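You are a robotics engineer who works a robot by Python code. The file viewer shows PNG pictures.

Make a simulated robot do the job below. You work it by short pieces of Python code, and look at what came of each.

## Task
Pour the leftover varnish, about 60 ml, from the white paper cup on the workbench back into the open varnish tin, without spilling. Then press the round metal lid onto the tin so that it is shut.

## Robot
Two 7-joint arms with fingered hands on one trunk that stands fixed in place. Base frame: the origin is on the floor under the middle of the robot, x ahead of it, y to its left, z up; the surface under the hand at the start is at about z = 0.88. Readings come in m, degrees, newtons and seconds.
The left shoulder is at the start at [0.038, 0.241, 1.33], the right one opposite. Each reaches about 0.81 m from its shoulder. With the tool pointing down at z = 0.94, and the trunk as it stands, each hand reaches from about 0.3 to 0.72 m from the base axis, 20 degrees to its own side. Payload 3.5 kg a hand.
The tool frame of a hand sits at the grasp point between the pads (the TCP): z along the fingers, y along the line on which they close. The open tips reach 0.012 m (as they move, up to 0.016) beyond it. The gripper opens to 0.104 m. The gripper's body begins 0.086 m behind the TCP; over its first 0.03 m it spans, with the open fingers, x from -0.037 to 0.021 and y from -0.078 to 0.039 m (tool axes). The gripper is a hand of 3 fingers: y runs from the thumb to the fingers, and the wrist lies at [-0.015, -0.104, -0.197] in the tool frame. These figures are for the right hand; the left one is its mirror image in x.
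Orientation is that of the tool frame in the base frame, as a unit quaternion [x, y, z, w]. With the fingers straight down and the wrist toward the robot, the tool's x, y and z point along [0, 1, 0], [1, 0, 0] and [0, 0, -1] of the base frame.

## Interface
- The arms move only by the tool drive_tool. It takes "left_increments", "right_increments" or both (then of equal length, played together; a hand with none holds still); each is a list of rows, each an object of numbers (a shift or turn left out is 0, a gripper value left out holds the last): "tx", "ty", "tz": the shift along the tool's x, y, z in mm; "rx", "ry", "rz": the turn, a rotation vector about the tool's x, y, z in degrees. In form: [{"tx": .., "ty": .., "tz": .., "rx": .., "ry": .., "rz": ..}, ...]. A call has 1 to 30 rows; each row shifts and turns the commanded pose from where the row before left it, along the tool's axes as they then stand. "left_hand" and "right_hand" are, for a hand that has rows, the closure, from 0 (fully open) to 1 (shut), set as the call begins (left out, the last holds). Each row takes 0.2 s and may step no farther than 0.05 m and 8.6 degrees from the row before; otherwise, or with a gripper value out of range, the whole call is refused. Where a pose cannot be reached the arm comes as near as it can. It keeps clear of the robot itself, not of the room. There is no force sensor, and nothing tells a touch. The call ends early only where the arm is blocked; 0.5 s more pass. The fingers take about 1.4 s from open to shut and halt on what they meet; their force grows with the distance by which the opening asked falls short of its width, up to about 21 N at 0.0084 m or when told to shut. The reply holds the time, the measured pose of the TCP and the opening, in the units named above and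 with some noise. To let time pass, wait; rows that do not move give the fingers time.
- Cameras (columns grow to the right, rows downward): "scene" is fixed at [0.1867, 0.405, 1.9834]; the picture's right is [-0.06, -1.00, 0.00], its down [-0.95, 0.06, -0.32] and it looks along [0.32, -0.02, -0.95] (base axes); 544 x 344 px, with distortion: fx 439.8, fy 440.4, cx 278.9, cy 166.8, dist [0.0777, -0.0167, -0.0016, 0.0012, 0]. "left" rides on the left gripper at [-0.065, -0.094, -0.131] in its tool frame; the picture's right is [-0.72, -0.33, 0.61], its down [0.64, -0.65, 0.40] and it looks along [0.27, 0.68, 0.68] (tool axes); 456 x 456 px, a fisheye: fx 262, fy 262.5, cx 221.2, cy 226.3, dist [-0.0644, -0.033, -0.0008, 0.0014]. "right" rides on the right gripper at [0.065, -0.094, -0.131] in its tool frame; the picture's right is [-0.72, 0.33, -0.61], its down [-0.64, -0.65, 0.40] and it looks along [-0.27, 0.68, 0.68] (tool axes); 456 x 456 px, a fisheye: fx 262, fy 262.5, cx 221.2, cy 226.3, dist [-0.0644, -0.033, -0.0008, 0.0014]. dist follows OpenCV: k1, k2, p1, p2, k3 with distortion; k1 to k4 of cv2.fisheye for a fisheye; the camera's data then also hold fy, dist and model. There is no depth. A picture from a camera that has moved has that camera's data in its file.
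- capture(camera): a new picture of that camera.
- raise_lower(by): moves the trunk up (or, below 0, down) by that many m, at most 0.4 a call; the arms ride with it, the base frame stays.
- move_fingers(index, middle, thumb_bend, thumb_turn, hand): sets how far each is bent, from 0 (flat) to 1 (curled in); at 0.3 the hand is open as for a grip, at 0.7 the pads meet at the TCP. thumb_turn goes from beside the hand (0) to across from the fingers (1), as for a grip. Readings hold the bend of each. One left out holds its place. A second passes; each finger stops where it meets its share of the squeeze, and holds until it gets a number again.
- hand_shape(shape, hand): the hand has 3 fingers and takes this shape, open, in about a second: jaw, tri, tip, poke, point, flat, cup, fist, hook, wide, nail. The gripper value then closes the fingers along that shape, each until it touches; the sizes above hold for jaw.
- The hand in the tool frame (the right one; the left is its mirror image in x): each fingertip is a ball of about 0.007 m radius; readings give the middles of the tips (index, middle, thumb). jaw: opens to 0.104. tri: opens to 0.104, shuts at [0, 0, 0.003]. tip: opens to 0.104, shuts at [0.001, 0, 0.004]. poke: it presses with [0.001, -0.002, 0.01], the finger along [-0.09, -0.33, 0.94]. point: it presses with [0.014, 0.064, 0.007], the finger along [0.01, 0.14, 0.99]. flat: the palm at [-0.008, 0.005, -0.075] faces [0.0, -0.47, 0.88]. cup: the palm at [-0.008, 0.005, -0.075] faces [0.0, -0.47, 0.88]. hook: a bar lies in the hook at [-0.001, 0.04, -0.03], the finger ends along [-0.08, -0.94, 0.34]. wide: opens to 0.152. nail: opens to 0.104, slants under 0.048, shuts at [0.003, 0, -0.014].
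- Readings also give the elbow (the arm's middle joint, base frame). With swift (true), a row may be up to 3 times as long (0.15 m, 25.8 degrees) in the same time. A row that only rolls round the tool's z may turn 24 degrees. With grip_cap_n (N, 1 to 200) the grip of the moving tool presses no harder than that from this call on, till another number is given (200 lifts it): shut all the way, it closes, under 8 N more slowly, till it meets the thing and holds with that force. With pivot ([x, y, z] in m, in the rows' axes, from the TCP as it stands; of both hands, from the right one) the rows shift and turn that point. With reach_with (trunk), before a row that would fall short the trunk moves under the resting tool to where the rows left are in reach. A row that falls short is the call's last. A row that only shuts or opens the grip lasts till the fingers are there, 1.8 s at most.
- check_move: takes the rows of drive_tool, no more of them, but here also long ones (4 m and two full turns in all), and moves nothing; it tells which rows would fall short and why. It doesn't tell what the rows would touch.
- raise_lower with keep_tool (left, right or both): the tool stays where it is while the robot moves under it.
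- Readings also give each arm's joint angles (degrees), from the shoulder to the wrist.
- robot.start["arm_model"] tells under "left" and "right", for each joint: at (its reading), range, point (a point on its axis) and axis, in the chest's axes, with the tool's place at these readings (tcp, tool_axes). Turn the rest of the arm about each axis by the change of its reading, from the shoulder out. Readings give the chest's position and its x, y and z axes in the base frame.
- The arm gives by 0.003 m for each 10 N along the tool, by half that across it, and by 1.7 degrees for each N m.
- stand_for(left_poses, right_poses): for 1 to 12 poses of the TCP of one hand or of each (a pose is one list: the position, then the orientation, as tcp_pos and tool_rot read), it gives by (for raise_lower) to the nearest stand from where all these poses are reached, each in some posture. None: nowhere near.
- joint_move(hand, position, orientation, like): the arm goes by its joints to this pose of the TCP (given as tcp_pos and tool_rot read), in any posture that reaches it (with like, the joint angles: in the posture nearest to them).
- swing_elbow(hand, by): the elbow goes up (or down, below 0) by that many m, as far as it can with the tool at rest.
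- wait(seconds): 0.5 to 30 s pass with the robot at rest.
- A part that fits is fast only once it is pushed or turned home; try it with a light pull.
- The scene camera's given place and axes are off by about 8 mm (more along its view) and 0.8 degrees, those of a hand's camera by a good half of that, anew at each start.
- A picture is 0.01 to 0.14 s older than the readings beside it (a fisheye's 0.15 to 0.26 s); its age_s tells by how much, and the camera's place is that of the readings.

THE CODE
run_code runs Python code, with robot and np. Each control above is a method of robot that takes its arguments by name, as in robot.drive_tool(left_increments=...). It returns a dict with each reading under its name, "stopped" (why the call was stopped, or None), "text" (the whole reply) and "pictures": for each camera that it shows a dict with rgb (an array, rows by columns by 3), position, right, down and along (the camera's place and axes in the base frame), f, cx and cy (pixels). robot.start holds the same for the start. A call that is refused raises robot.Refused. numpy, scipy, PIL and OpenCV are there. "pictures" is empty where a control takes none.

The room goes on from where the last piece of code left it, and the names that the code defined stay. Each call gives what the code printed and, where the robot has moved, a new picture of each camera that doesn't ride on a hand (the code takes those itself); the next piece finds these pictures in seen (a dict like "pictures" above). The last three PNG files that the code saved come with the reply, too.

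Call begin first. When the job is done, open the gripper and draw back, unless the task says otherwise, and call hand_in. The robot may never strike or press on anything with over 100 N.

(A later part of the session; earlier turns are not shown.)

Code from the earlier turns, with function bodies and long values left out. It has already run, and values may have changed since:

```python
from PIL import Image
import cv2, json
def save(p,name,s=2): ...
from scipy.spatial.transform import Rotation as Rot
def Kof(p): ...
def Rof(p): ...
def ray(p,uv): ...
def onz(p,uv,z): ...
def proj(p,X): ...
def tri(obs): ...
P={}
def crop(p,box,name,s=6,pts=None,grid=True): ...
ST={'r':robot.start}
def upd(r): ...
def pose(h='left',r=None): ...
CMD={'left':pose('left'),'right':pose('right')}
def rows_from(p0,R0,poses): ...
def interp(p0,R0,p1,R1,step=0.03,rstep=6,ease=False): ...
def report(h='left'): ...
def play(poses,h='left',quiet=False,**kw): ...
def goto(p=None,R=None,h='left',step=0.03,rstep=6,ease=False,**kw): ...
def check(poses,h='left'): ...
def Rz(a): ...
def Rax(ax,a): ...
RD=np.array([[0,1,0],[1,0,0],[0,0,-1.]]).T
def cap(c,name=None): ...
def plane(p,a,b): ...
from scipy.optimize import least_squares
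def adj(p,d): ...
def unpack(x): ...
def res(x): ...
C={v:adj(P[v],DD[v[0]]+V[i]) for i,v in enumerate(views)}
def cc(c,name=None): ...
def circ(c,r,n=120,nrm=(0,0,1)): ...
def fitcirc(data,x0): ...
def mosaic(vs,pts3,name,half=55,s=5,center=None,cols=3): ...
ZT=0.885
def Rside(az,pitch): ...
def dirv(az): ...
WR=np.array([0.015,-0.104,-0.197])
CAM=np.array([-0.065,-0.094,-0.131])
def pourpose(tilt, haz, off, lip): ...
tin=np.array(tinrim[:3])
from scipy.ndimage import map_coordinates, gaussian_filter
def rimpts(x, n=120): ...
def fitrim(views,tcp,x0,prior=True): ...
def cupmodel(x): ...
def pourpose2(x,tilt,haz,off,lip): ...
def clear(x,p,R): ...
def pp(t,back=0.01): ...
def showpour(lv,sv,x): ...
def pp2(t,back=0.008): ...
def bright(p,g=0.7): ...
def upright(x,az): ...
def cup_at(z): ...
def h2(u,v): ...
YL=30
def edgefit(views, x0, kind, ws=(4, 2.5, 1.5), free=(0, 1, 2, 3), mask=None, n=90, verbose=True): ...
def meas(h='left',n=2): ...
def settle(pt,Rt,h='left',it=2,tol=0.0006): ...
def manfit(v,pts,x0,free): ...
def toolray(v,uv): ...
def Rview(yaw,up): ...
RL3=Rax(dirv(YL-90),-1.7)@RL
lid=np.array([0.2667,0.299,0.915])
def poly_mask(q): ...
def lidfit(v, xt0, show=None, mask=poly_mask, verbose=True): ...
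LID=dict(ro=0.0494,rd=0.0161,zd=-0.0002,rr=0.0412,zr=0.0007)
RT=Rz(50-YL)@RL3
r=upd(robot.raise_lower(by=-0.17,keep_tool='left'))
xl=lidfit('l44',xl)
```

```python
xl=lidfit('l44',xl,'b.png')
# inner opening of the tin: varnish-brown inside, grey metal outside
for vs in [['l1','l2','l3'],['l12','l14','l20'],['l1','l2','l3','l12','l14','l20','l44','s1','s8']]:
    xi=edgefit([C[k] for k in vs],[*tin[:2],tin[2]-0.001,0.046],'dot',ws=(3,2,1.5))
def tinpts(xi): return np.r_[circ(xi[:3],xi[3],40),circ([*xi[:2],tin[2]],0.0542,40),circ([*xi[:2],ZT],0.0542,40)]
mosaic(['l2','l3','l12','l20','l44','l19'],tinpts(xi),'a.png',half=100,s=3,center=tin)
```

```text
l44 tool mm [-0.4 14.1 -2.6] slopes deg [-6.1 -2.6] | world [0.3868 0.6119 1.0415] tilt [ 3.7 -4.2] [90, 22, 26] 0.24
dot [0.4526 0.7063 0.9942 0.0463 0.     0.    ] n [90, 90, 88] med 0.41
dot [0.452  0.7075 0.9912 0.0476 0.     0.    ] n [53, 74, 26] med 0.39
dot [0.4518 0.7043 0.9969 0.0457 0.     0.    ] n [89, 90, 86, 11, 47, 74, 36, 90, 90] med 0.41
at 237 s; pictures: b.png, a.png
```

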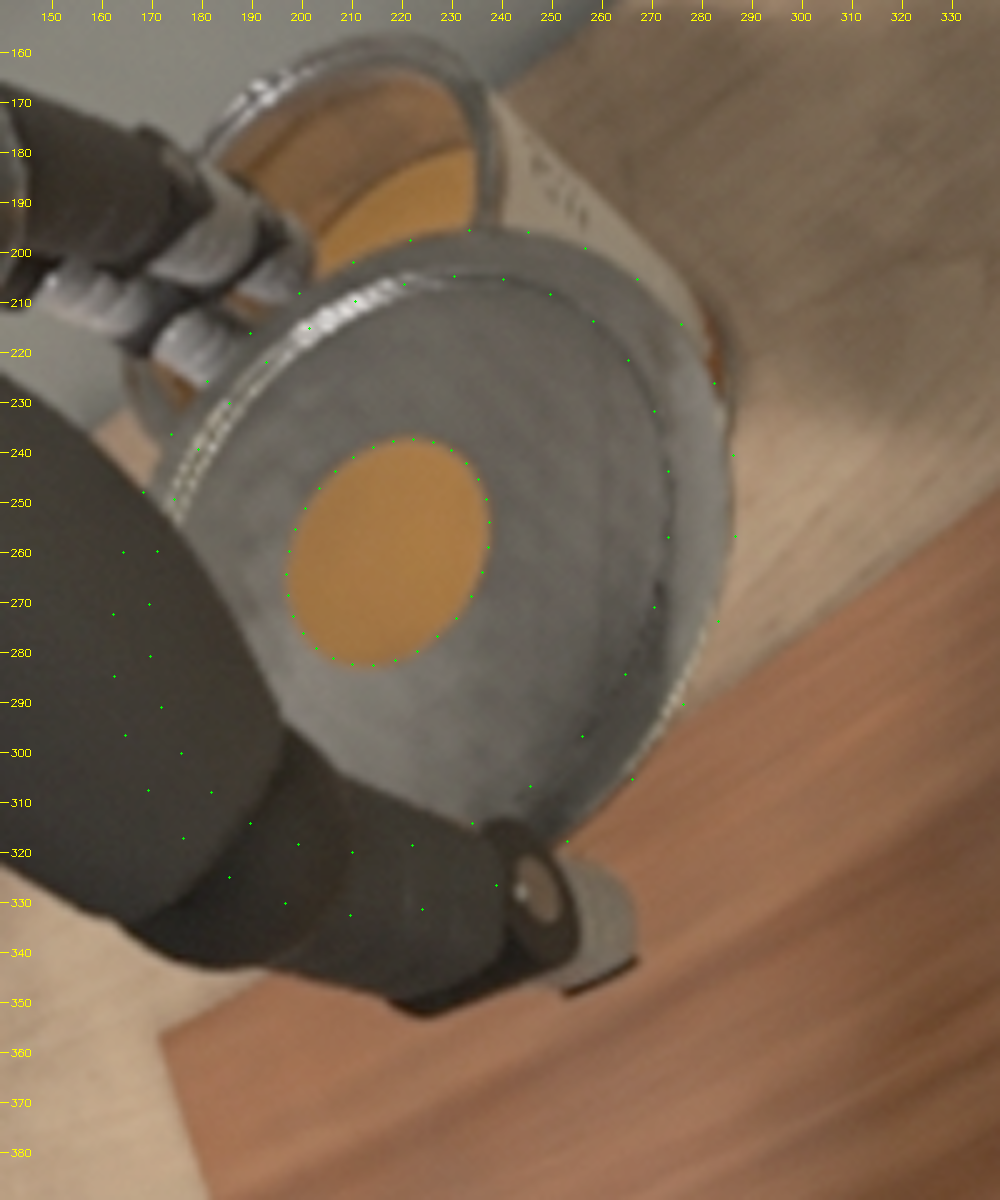

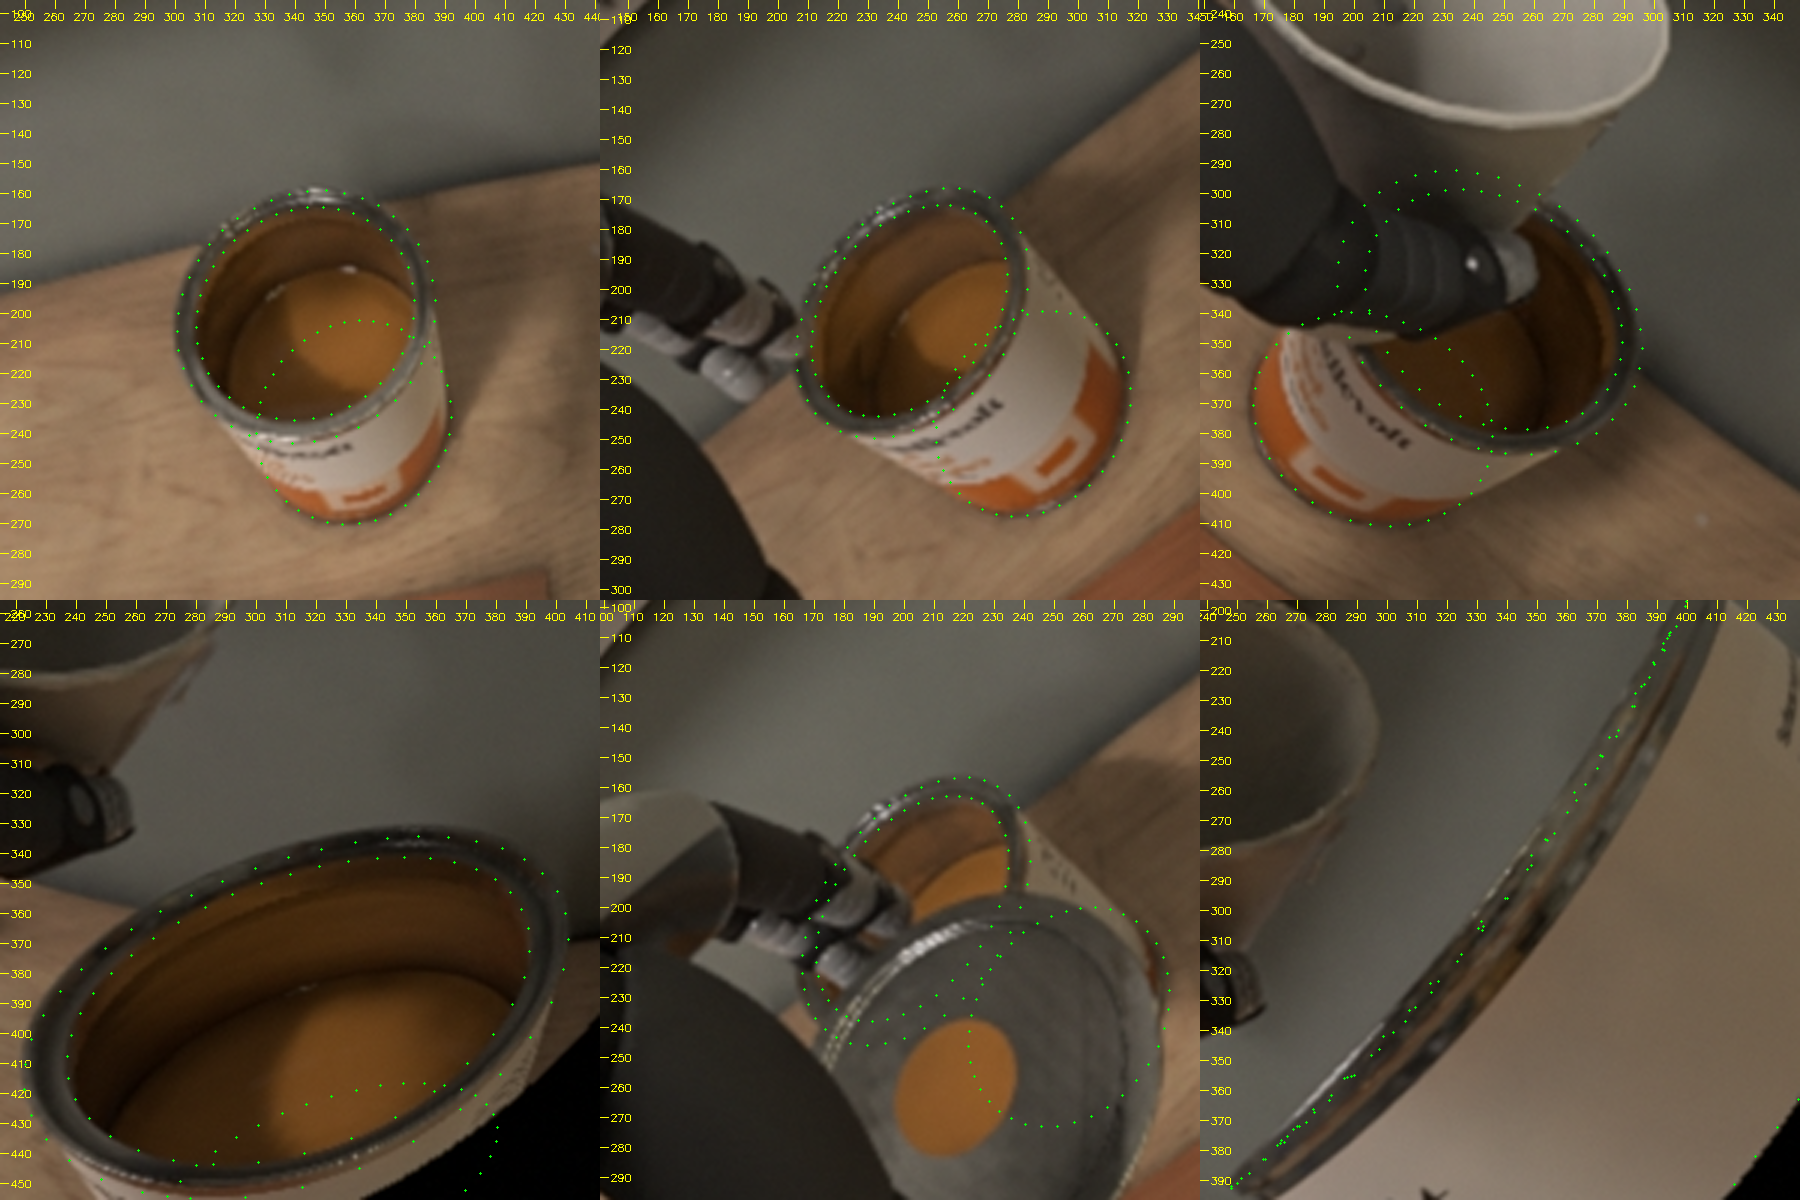

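```python
tin=np.array([0.4521,0.7052,0.9978])
def level(xl,R):
    n=np.array([xl[3],xl[4],-1.]);n/=np.linalg.norm(n);up=R@n;ax=np.cross(up,[0,0,1]);return Rot.from_rotvec(ax/np.linalg.norm(ax)*np.arcsin(np.linalg.norm(ax))).as_matrix()@R
RT2=level(xl,RT)
goto(tin+[0,0,0.036]-RT2@xl[:3]-[0.002,0.001,0],RT2,step=0.012,rstep=1.5,ease=True)
goto(tin+[0,0,0.025]-RT2@xl[:3]-[0.002,0.001,0],RT2,step=0.004,ease=True)
upd(robot.wait(seconds=1))
cc('left','l45');xl=lidfit('l45',xl);cc('scene','s14')
def showtin(v,xl,name,box=(140,150,380,400)):
    p,R=P[v]['tcp'];n=np.array([xl[3],xl[4],-1.])
    pts=np.r_[circ(xl[:3],0.0494,40,n)@R.T+p,circ(tin-[0,0,.001],0.0538,90),circ([*tin[:2],ZT+.001],0.0538,60)]
    return crop(bright(C[v]),box,name,5,proj(C[v],pts))
showtin('l45',xl,'a.png');save(bright(C['l45']),'b.png')
p,R=pose();tips=np.array(ST['r']['left_fingertips'])@R.T+p;print(tips-tin,np.hypot(*(tips-tin)[:,:2].T))
```

```text
left t 240.2 pos [0.4426 0.6945 1.0321] err mm [1.7 1.1 0.3] rot err [-0.37  0.11  0.01] gap 0.1003 J [21.9, 73.0, -2.7, 69.1, 55.9, -66.1, 34.6] elb [0.1019, 0.5262, 1.2026] stopped None
left t 241.4 pos [0.4436 0.6953 1.0201] err mm [ 2.7  1.9 -0.7] rot err [-0.37  0.11  0.01] gap 0.1003 J [21.1, 72.2, -2.8, 68.7, 55.4, -64.8, 34.7] elb [0.0986, 0.5245, 1.1959] stopped None
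l45 tool mm [-1.8 13.4 -1.8] slopes deg [-6.3 -3.8] | world [0.4535 0.7046 1.0213] tilt [-0.5 -0.6] [90, 22, 19] 0.23
[[ 0.0422  0.0407  0.0213]
 [ 0.0279  0.0499  0.0158]
 [-0.035  -0.0455  0.0204]] [0.0586 0.0572 0.0575]
at 242 s; pictures: scene, a.png, b.png
```

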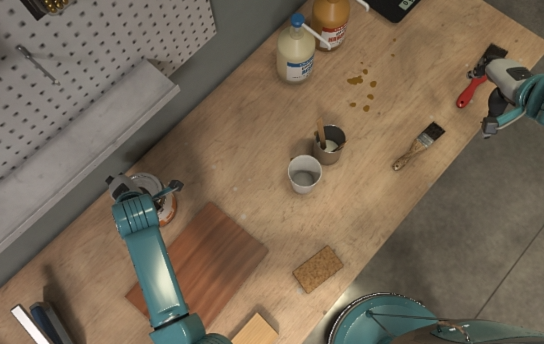

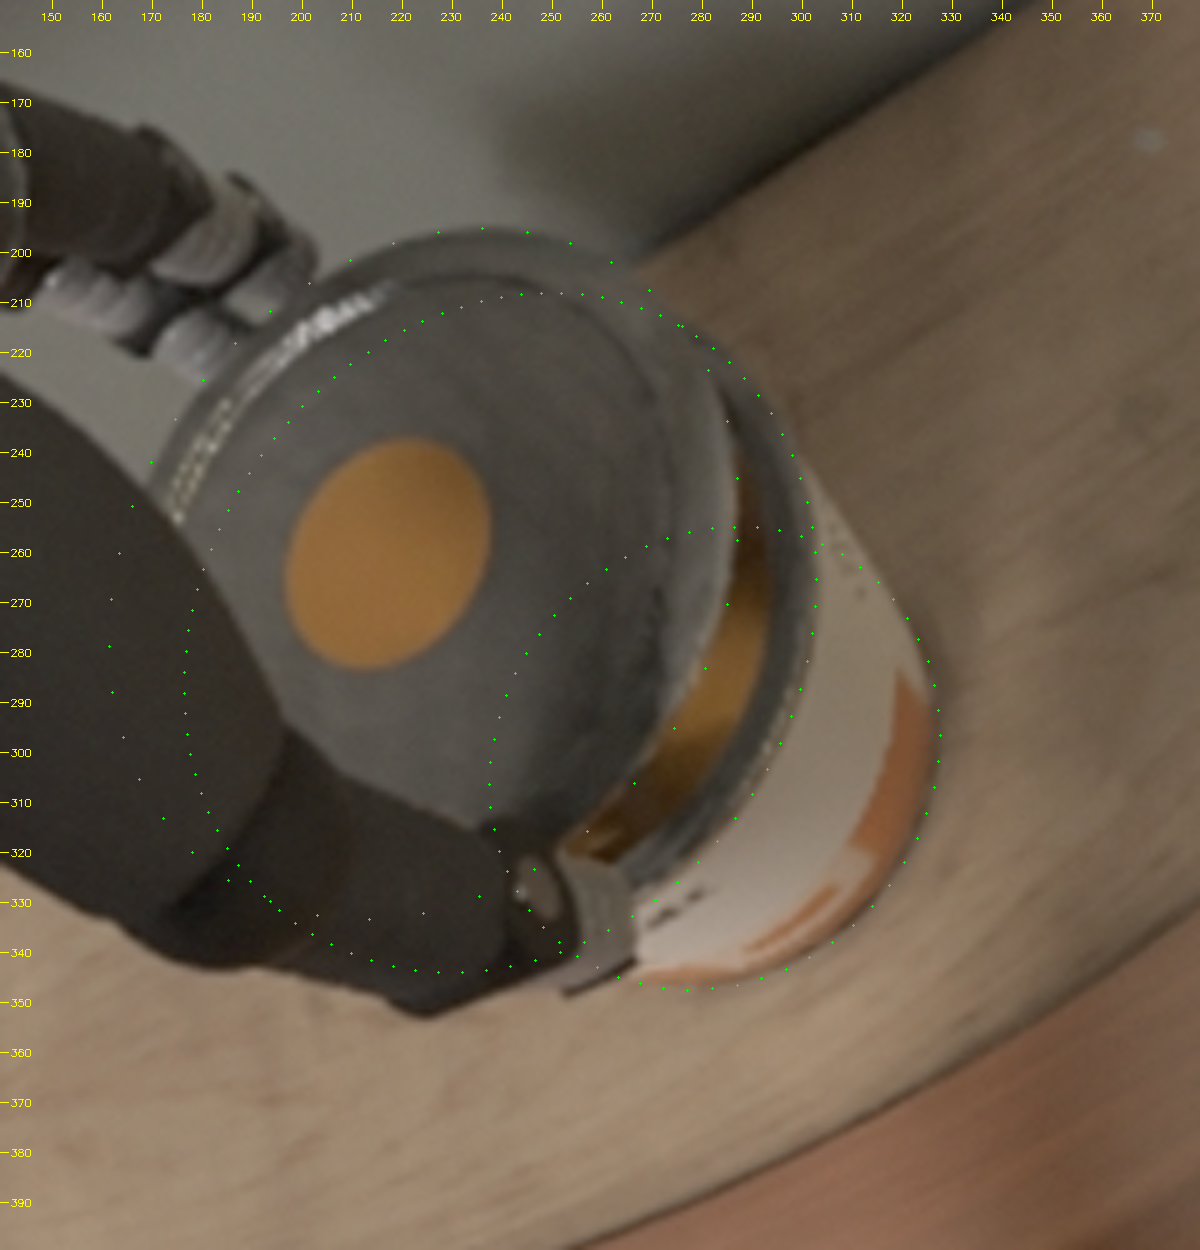

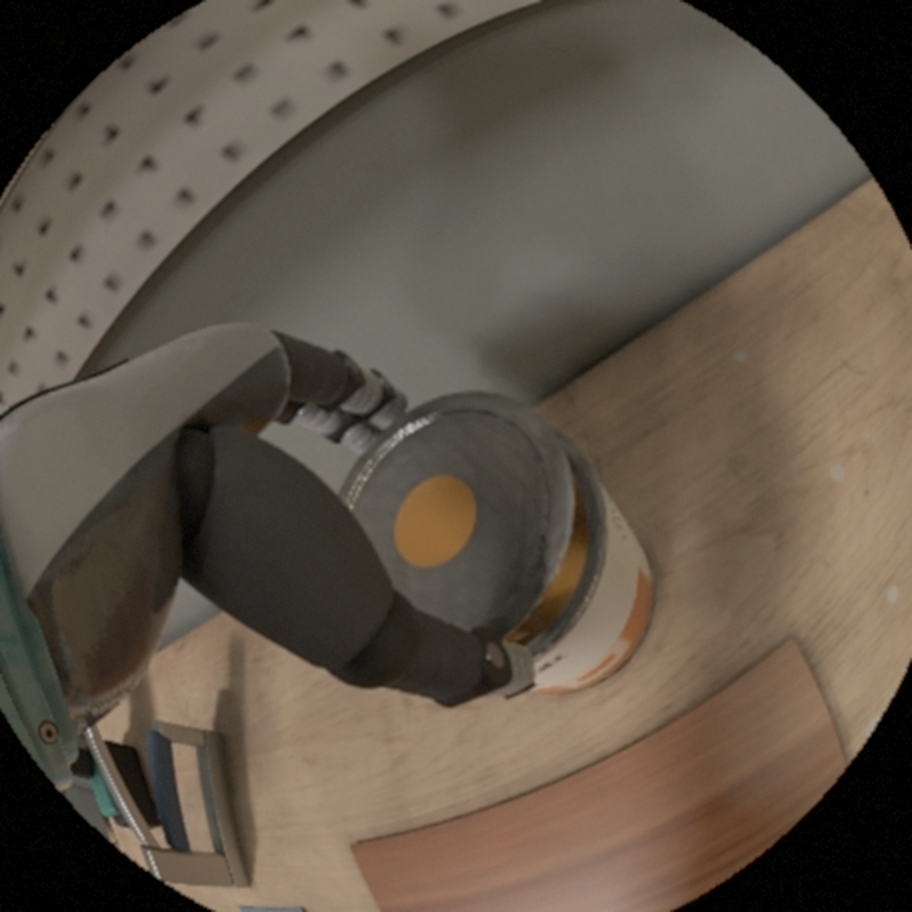

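```python
xl=np.array([0.0,0.0142,-0.0026,np.radians(-6.2),np.radians(-2.5)])
RT3=Rax(dirv(50-90),1.5)@level(xl,RT)
tipsT=np.array(ST['r']['left_fingertips'])
pt=tin+[0,0,0.0135]-RT3@xl[:3]
print('tips',tipsT@RT3.T+pt-tin)
p,R=pose();off=CMD['left'][0]-p
goto(pt+off+[0,0,0.002],RT3,step=0.002,rstep=.5,ease=True)
settle(pt,RT3,it=2)
cc('left','l46');lidfit('l46',xl)
showtin('l46',xl,'a.png')
p,R=pose();tips=np.array(ST['r']['left_fingertips'])@R.T+p;print(tips-tin,np.hypot(*(tips-tin)[:,:2].T),'lid',p+R@xl[:3]-tin,ST['r']['left_finger_gap'])
```

```text
tips [[ 0.0417  0.0395  0.0127]
 [ 0.0276  0.0488  0.0072]
 [-0.0355 -0.0466  0.0078]]
left t 244.1 pos [0.4419 0.6939 1.0109] err mm [ 1.5  1.6 -0.9] rot err [-0.57  0.28  0.08] gap 0.1003 J [16.2, 72.3, -0.8, 70.6, 54.7, -61.8, 37.0] elb [0.0946, 0.5287, 1.1915] stopped None
settled [0.4441 0.6952 1.0075] err [ 1.   1.1 -1.5] [ 0.01 -0.17  0.01]
l46 tool mm [ 1.3 12.4 -2.6] slopes deg [-6.6 -3.4] | world [0.4509 0.7057 1.0098] tilt [-1.4 -2.1] [90, 22, 14] 0.3
[[ 0.0427  0.0406  0.0114]
 [ 0.0286  0.0499  0.0059]
 [-0.0345 -0.0456  0.0062]] [0.0589 0.0575 0.0571] lid [0.001  0.0011 0.0121] 0.1003
at 247 s; pictures: scene, a.png
```

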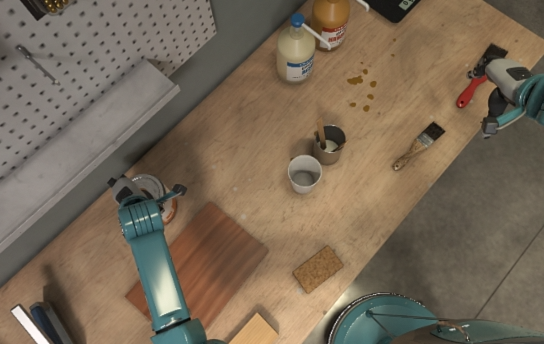

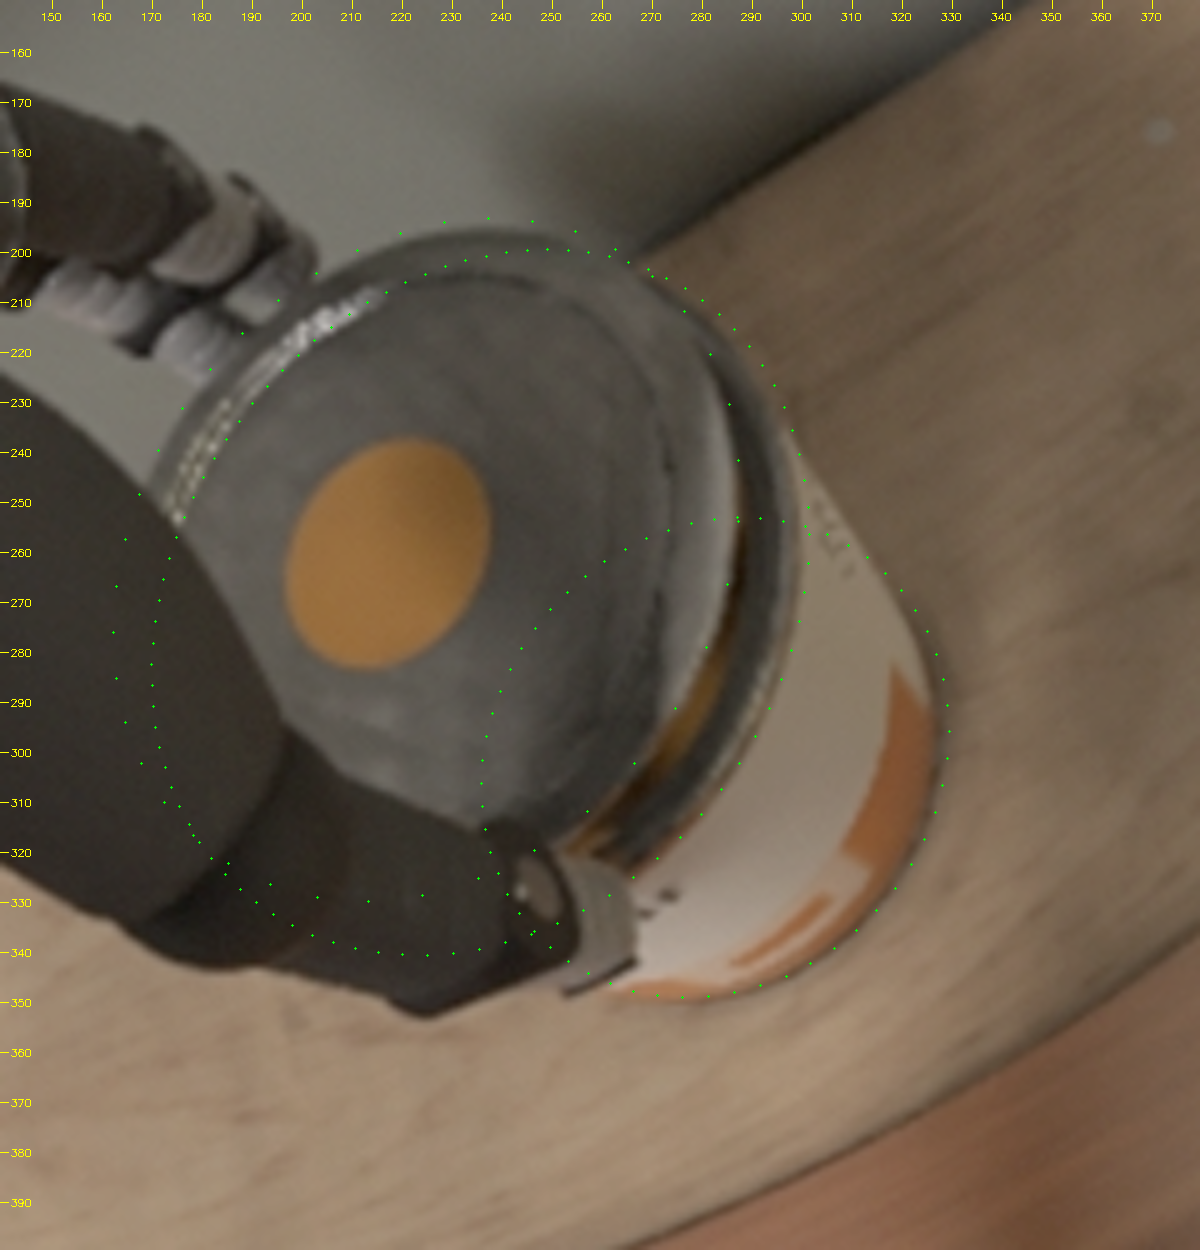

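```python
r=upd(robot.move_fingers(index=0.15,middle=0.16,thumb_bend=0.28,hand='left'));print(r['left_fingertips'],r['left_finger_gap'])
r=upd(robot.wait(seconds=1.5));print(r['left_fingertips'],r['left_finger_gap']);report()
cc('left','l47')
p,R=pose();nl=R.T@[0,0,1]
xs=lidfit('l47',[*(R.T@(tin+[0,0,0.005]-p)),-nl[0]/nl[2],-nl[1]/nl[2]],mask=lambda q:poly_mask(q)&(q[:,1]<330))
showtin('l47',xs,'a.png');crop(bright(C['l47']),(140,150,380,400),'b.png',5)
```

```text
[[-0.0095, 0.0773, -0.0074], [0.0112, 0.0797, -0.0015], [0.0004, -0.0591, 0.0027]] 0.1219
[[-0.0089, 0.0795, -0.0093], [0.0113, 0.0813, -0.0018], [0.0006, -0.061, 0.0006]] 0.126
left t 249.4 pos [0.4441 0.6951 1.0075] err mm [ 3.1  0.6 -1.3] rot err [-0.36  0.11 -0.02] gap 0.126 J [15.5, 72.1, -0.5, 70.5, 54.3, -60.7, 37.1] elb [0.0922, 0.527, 1.1914] stopped None
l47 tool mm [ 2.6 13.8  4.3] slopes deg [-5.4 -2.3] | world [0.4513 0.7069 1.0027] tilt [-1.6 -0.4] [90, 19, 13] 0.27
at 249 s; pictures: scene, a.png, b.png
```

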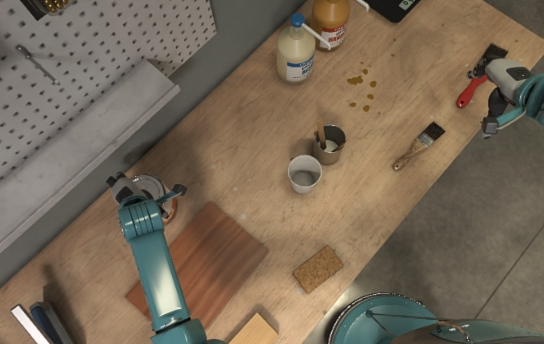

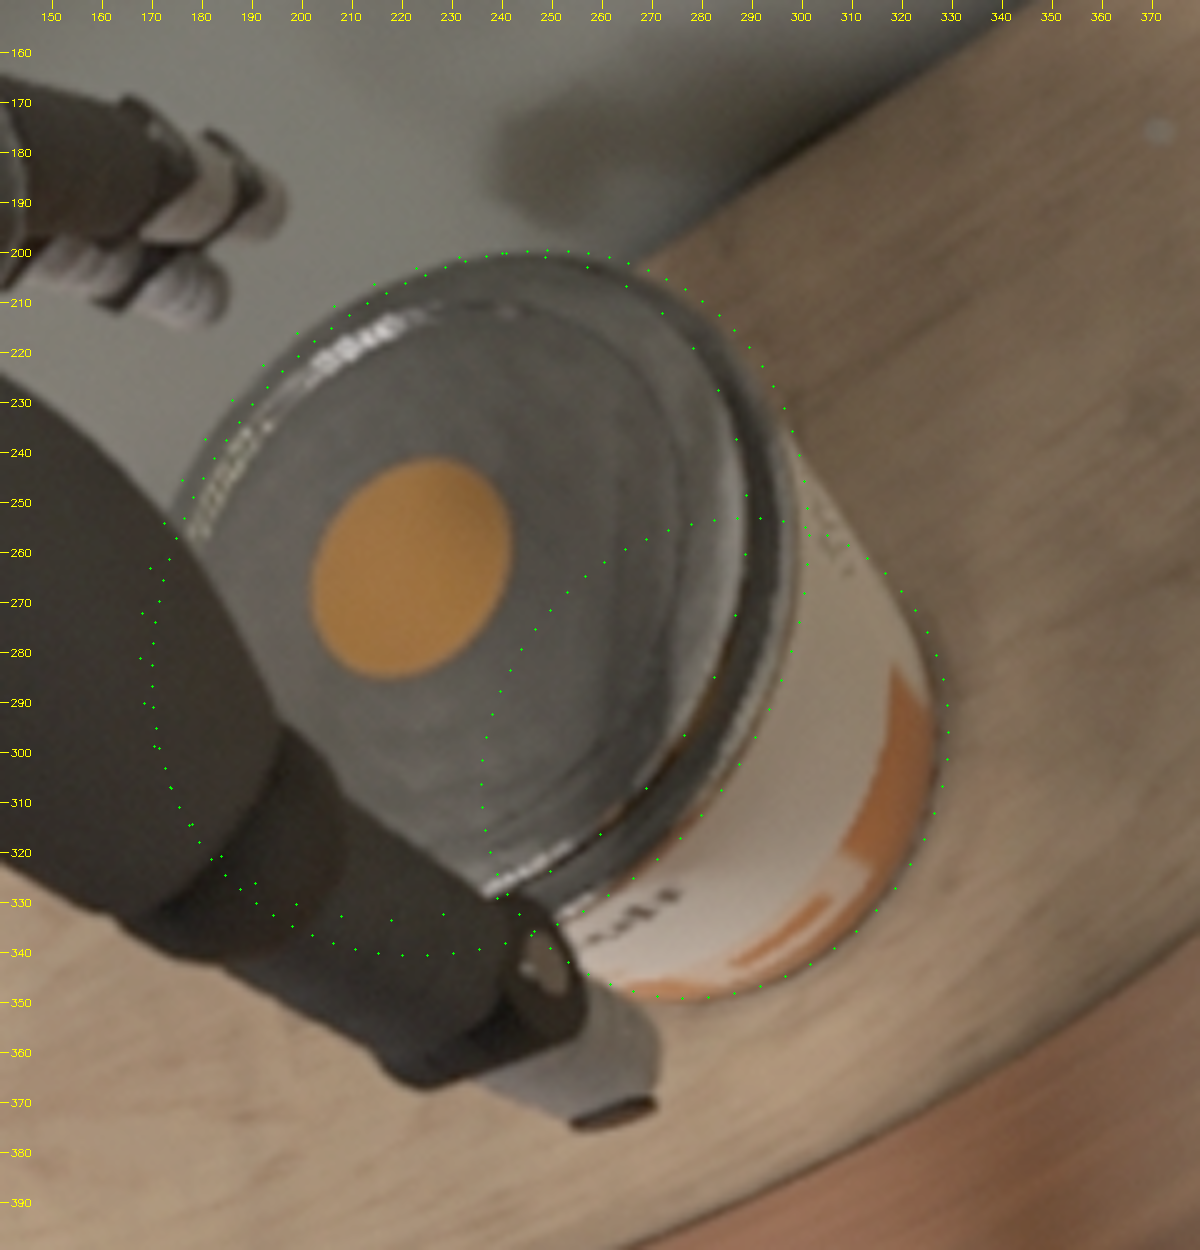

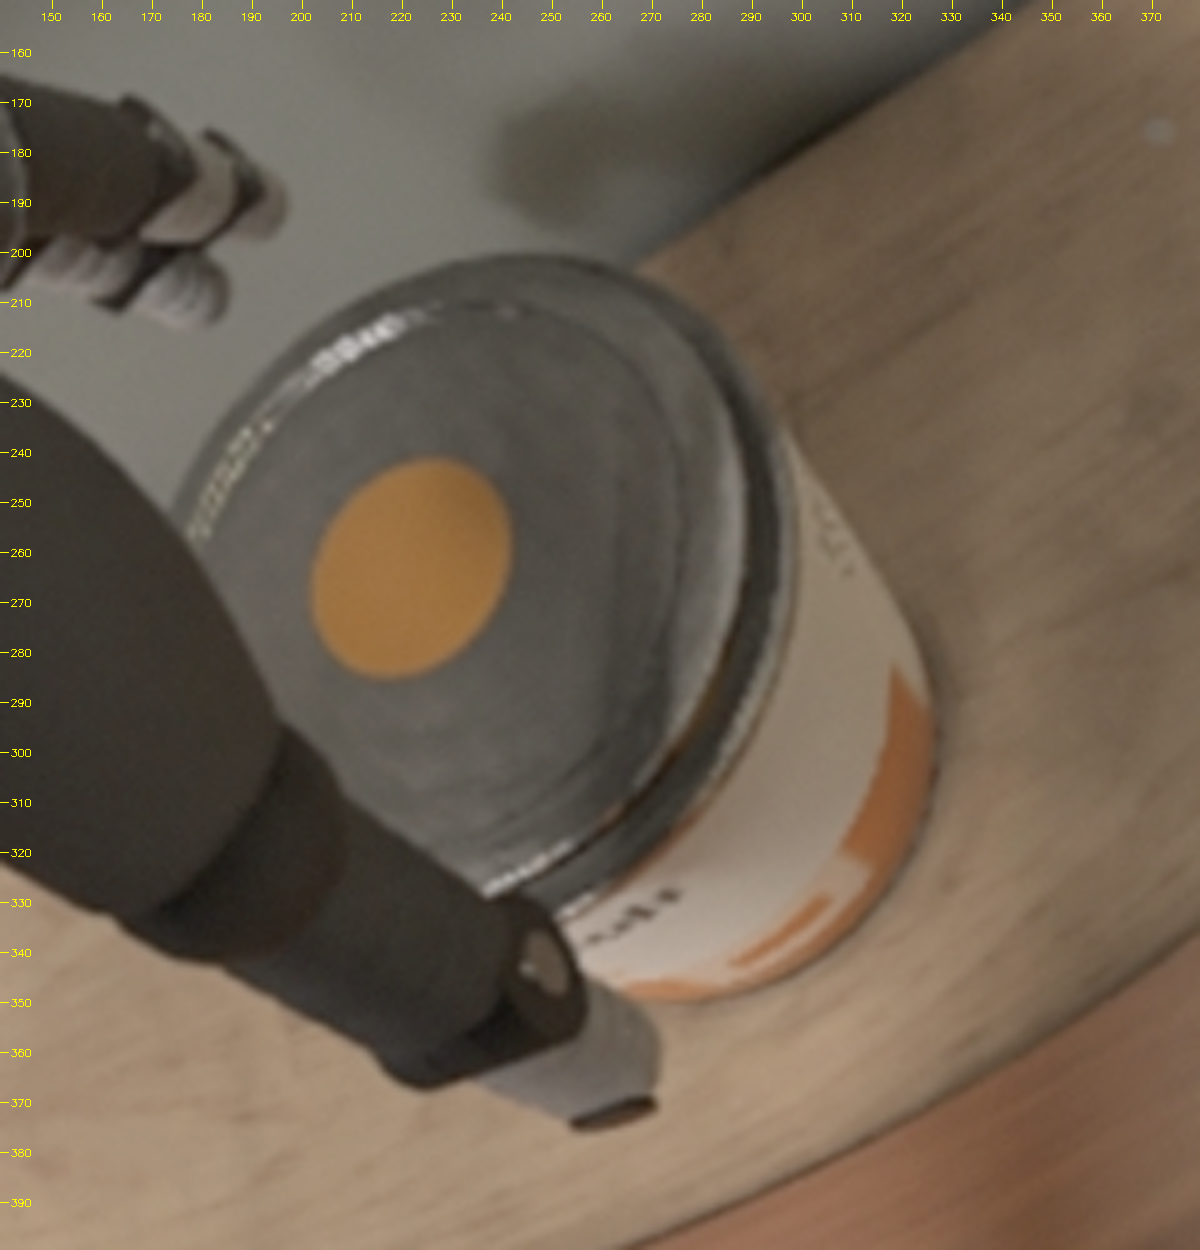

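```python
goto(CMD['left'][0]+[-0.001,-0.001,0.03],step=0.006,ease=True,quiet=True)
goto([0.37,0.62,1.06],Rz(50)@RD,step=0.02,ease=True,quiet=True)
upd(robot.wait(seconds=0.7));cc('left','m1')
goto([0.345,0.70,1.03],Rz(50)@RD,step=0.02,ease=True,quiet=True)
upd(robot.wait(seconds=0.7));cc('left','m2')
goto([0.30,0.68,1.0],Rz(40)@RD,step=0.02,ease=True)
upd(robot.wait(seconds=0.7));cc('left','m3');cc('scene','s15')
vs=['m1','m2','m3','l47','s15']
xdd=edgefit([C[k] for k in vs],[0.4515,0.706,1.003,0.0161],'dot',free=(0,1,2),ws=(5,3,1.5))
ims=[]
for k in ['m1','m2','m3','s15']:
    c=proj(C[k],tin);hw=65 if k[0]=='m' else 39;s=6 if k[0]=='m' else 10
    x0=int(np.clip(c[0]-hw,0,C[k]['rgb'].shape[1]-2*hw));y0=int(c[1]-hw)
    ims.append(crop(bright(C[k]),(x0,y0,x0+2*hw,y0+2*hw),None,s))
Image.fromarray(np.vstack([np.hstack(ims[:2]),np.hstack(ims[2:])])).save('a.png')
```

```text
left t 258.4 pos [0.3026 0.6824 0.9989] err mm [ 2.6  2.4 -1.1] rot err [-0.1  -0.21 -0.05] gap 0.1259 J [-27.9, 52.6, 53.1, 97.0, 49.5, -70.5, 16.8] elb [-0.025, 0.4916, 1.1308] stopped None
dot [0.4512 0.7052 1.0044 0.0161 0.     0.    ] n [90, 90, 18, 90, 90] med 0.39
at 259 s; pictures: scene, a.png
```

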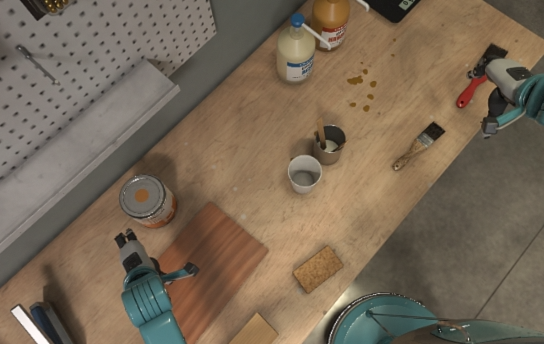

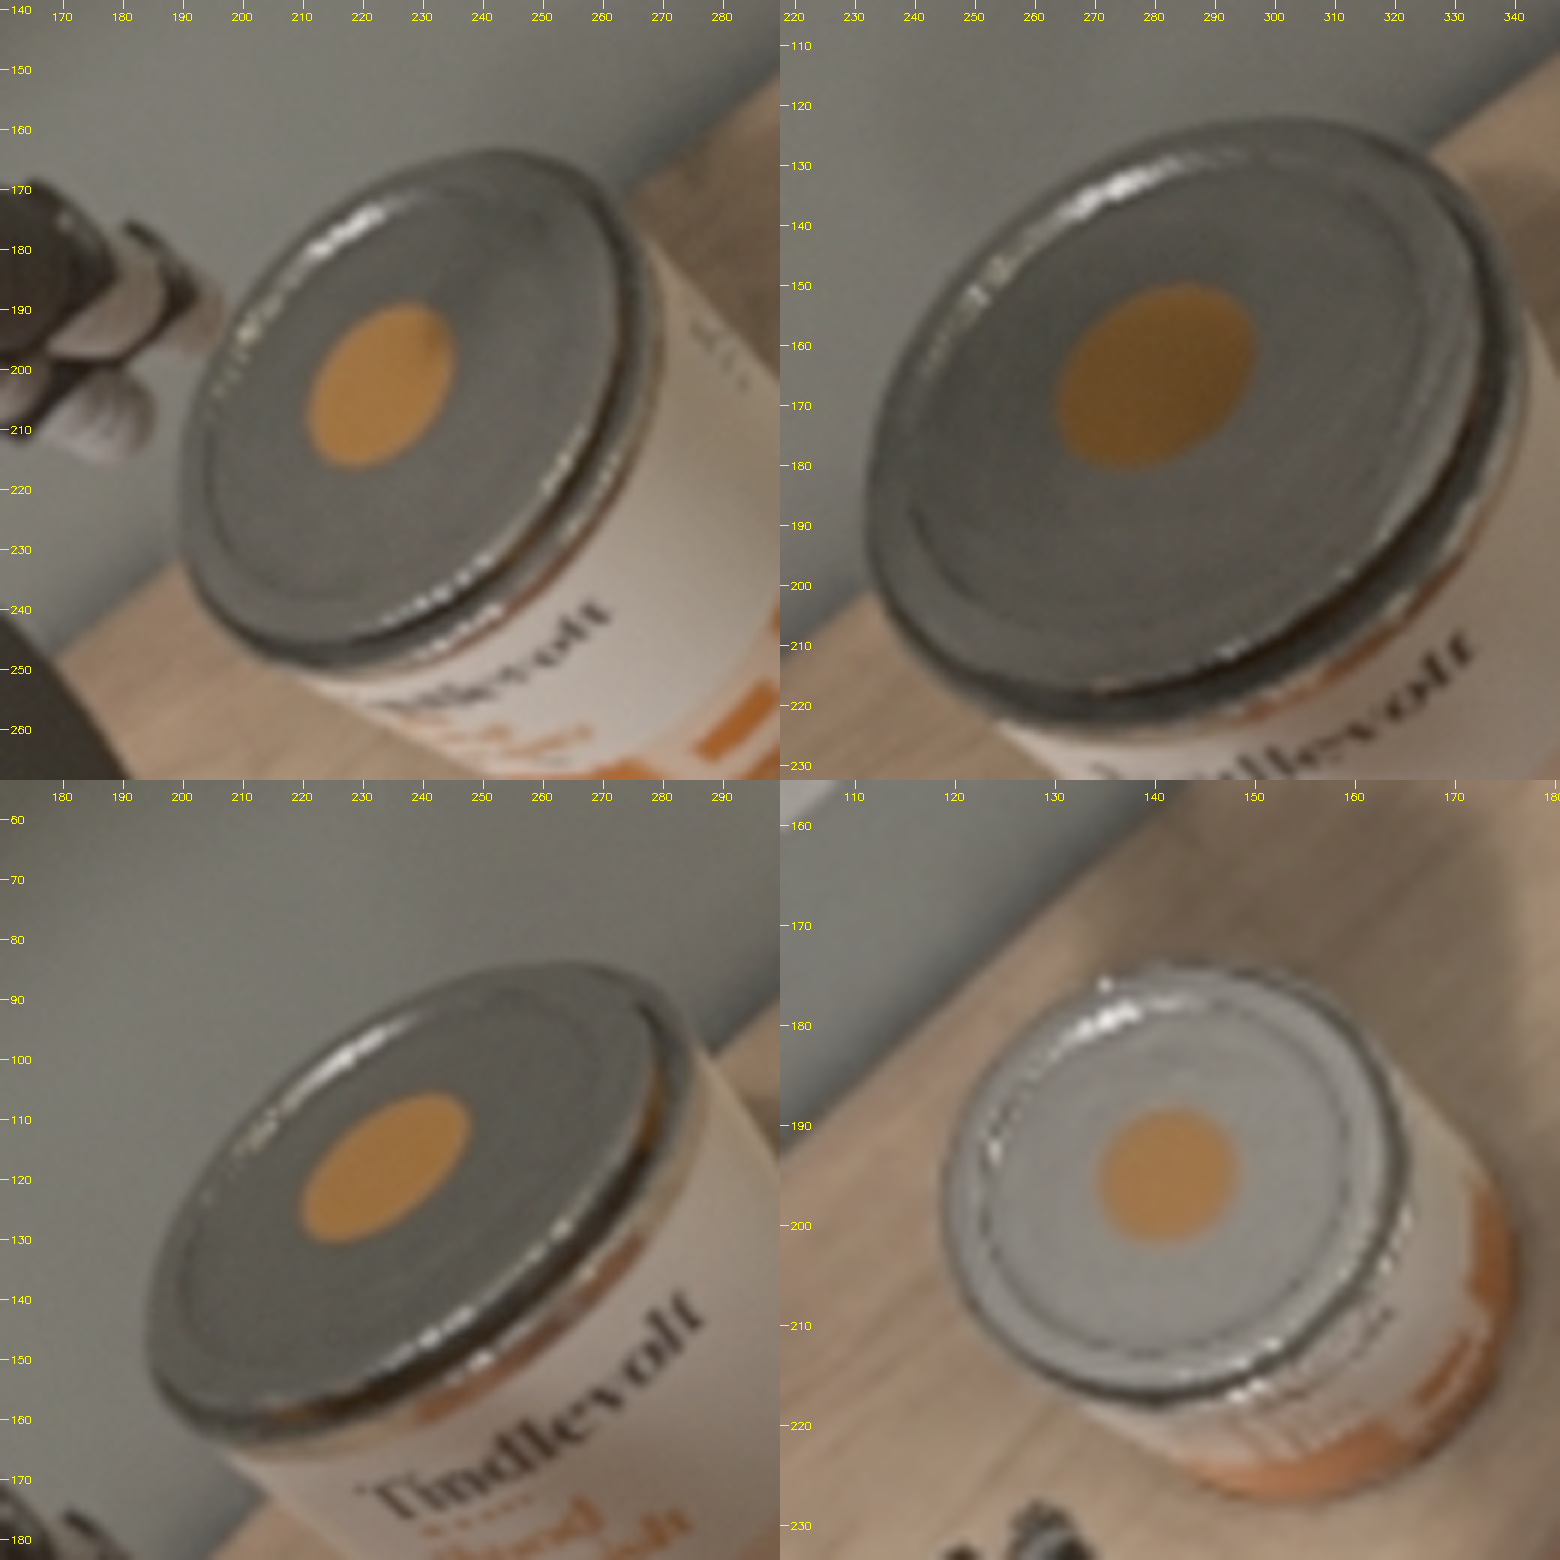

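```python
goto([0.31,0.66,1.06],step=0.02,ease=True,quiet=True)
upd(robot.drive_tool(left_increments=[{}],grip_cap_n=200))
r=upd(robot.hand_shape(shape='poke',hand='left'));r=upd(robot.wait(seconds=1));print(r['left_fingertips'],r['left_bend'],r['left_shape'])
_,RSV=pp2(90)
pSV=np.array([0.365,0.755,1.002-(RSV@CAM)[2]]);print(pSV,'cam',pSV+RSV@CAM,'wrist',pSV+RSV@WR)
check([(np.array([0.32,0.68,1.07]),RSV),(pSV,RSV)])
```

```text
[[-0.0026, 0.0013, 0.0028], [0.0095, -0.0028, -0.0474], [-0.0068, -0.0028, -0.0412]] [0.71, 0.93, 1.0, 1.0] poke
[0.365  0.755  1.0594] cam [0.3844 0.5921 1.002 ] wrist [0.2956 0.545  1.0292]
every row is in reach
left fingertips at the last pose, as now bent (base frame): [[0.37, 0.758, 1.057], [0.351, 0.713, 1.072], [0.366, 0.715, 1.067]]
at 264 s; pictures: scene
```

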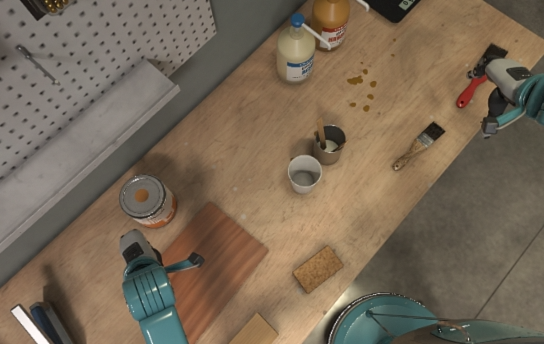

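```python
def sideview(name):
    goto([0.32,0.68,1.075],RSV,step=0.02,rstep=6,quiet=True)
    goto(pSV,RSV,step=0.015,ease=True)
    upd(robot.wait(seconds=1));cc('left',name)
def rectify(v,name=None,cen=None,W=0.075,H=0.03,s=10000):
    cam=C[v];cen=tin if cen is None else cen;d=cen-cam['position'];d[2]=0;d/=np.linalg.norm(d);rt=np.array([d[1],-d[0],0])
    a,z=np.meshgrid(np.arange(-W,W,1/s),np.arange(H,-H,-1/s))
    q=proj(cam,cen+a.reshape(-1,1)*rt+z.reshape(-1,1)*np.array([0,0,1.])).astype(np.float32).reshape(*a.shape,2)
    im=np.ascontiguousarray(cv2.remap(bright(cam)['rgb'],q[...,0],q[...,1],cv2.INTER_CUBIC))
    for k in range(-10,16,5):
        Y=int((H-k/1000)*s);cv2.line(im,(0,Y),(25,Y),(255,255,0),1);cv2.putText(im,str(k),(28,Y+4),0,.45,(255,255,0),1)
    for k in range(-60,61,10):
        X=int((W+k/1000)*s);cv2.line(im,(X,0),(X,15),(255,255,0),1);cv2.putText(im,str(k),(X-10,30),0,.45,(255,255,0),1)
    if name: Image.fromarray(im).save(name)
    return im
sideview('v0');save(bright(C['v0']),'a.png');rectify('v0','b.png');print(C['v0']['position'])
```

```text
left t 268.9 pos [0.3671 0.7565 1.0582] err mm [ 2.1  1.5 -1.2] rot err [-0.35 -0.11  0.17] gap 0.0 J [-1.4, 33.9, 24.8, 84.5, -76.1, -51.1, 88.1] elb [0.05, 0.4199, 1.0393] stopped None
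[0.3884 0.5981 1.0025]
at 270 s; pictures: scene, a.png, b.png
```

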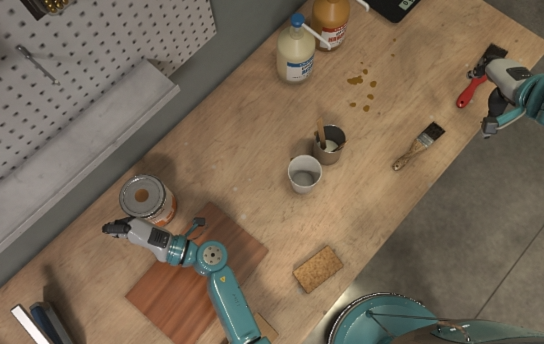

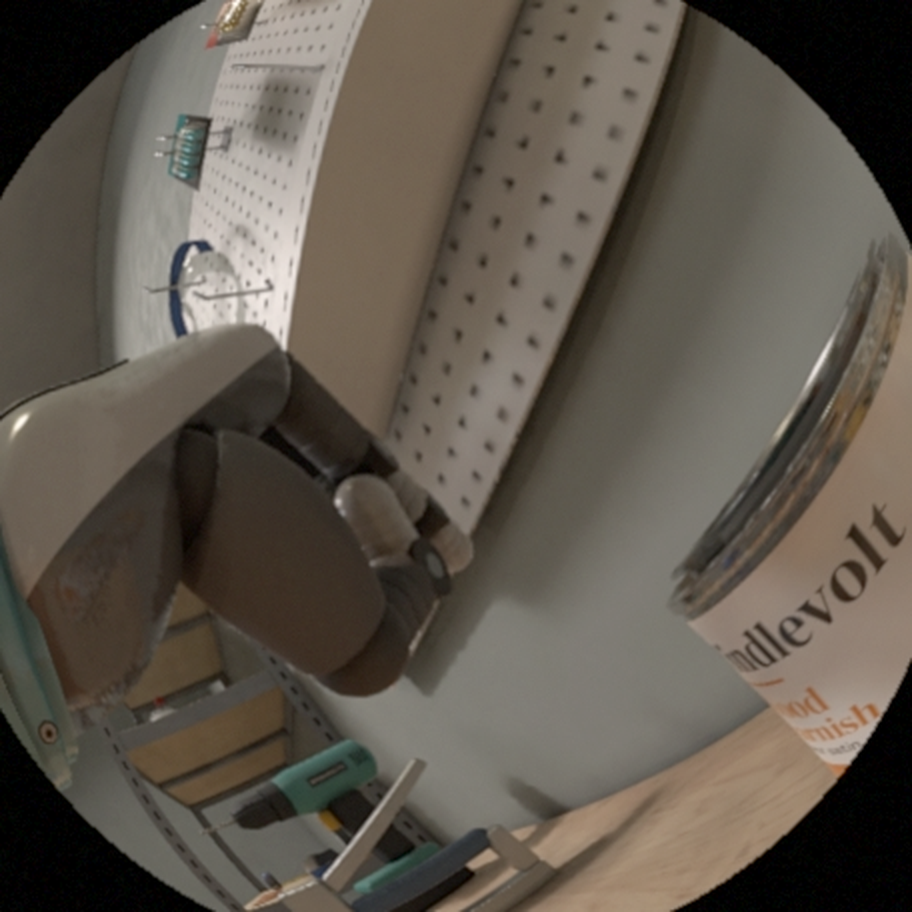

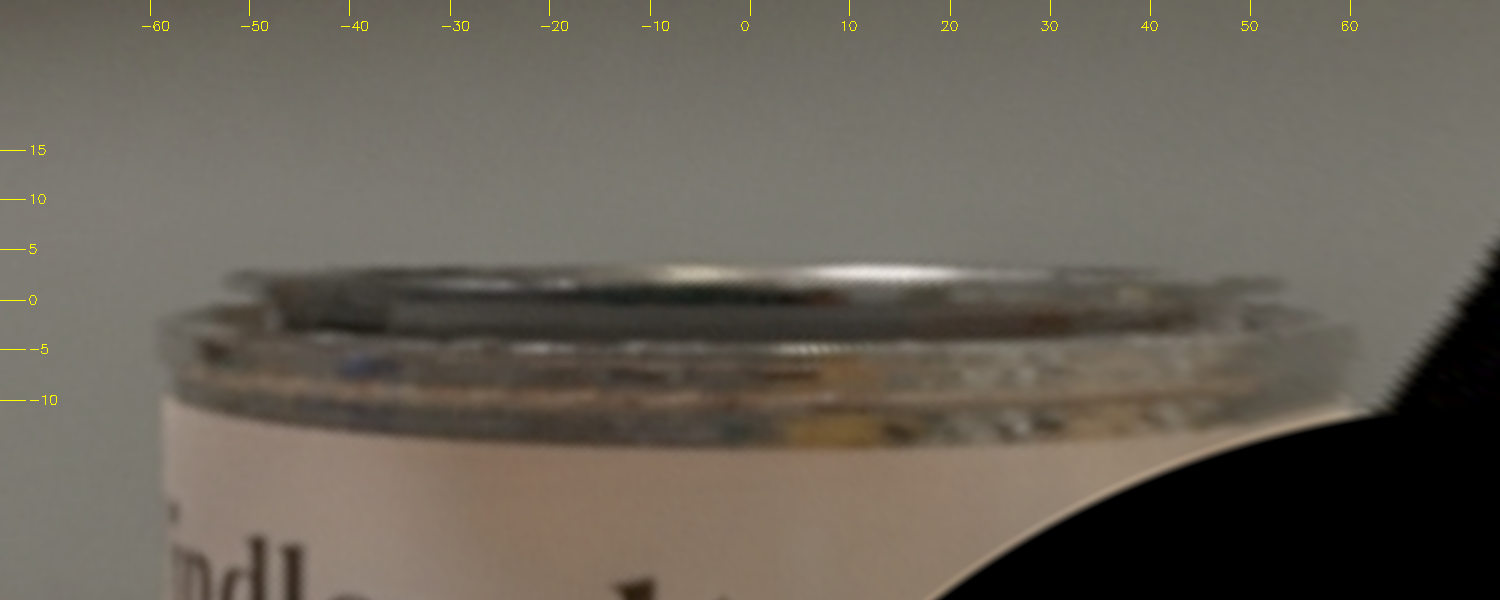

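```python
fdir=np.array([0.09,-0.33,0.94]);fdir/=np.linalg.norm(fdir)
R0=Rz(50)@RD;d=R0@fdir;ax=np.cross(d,[0,0,-1]);RP=Rot.from_rotvec(ax/np.linalg.norm(ax)*np.arcsin(np.linalg.norm(ax))).as_matrix()@R0
ball=np.array([-0.002,0.0005,0.0032])
LC=np.array([0.4517,0.7052,1.002])
def ppose(h,c=None): return (LC if c is None else c)+[0,0,0.007+h]-RP@ball
print(ppose(0),ppose(0)+RP@WR,ppose(0)+RP@CAM)
goto([0.33,0.68,1.075],RSV,step=0.02,quiet=True)
goto([0.35,0.64,1.06],RP,step=0.02,rstep=6,quiet=True)
goto(ppose(0.025)-[.002,.0015,0],RP,step=0.02,ease=True)
goto(ppose(0.008)-[.002,.0015,0],RP,step=0.004,ease=True)
settle(ppose(0.008),RP,it=1)
cc('left','p0');r=ST['r'];print(r['left_fingertips'],r['left_bend'])
p,R=pose();tipw=p+R@np.array(r['left_fingertips'][0])
crop(bright(C['p0']),(140,170,360,400),'a.png',5,np.r_[proj(C['p0'],circ(LC,0.0161,20)),proj(C['p0'],np.array([tipw-[0,0,s] for s in np.arange(0,0.016,0.003)]))])
```

```text
[0.449  0.7055 1.0117] [0.3205 0.6007 1.1611] [0.4052 0.5687 1.1096]
left t 276.1 pos [0.4482 0.704  1.034 ] err mm [ 1.2 -0.  -2.7] rot err [-0.48  0.05  0.2 ] gap 0.0 J [0.4, 58.8, 23.5, 86.6, 26.4, -56.1, 42.7] elb [0.0611, 0.5048, 1.1312] stopped None
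left t 277.7 pos [0.4488 0.703  1.0203] err mm [ 1.8 -1.   0.6] rot err [-0.55 -0.16  0.17] gap 0.0 J [0.3, 57.2, 22.6, 85.7, 24.9, -54.3, 43.0] elb [0.0625, 0.5016, 1.1246] stopped None
settled [0.4495 0.7057 1.0184] err [ 0.5  0.2 -1.3] [ 0.01 -0.08 -0.15]
[[-0.0026, 0.0013, 0.0028], [0.0095, -0.0028, -0.0474], [-0.0068, -0.0028, -0.0412]] [0.71, 0.93, 1.0, 1.0]
at 279 s; pictures: scene, a.png
```

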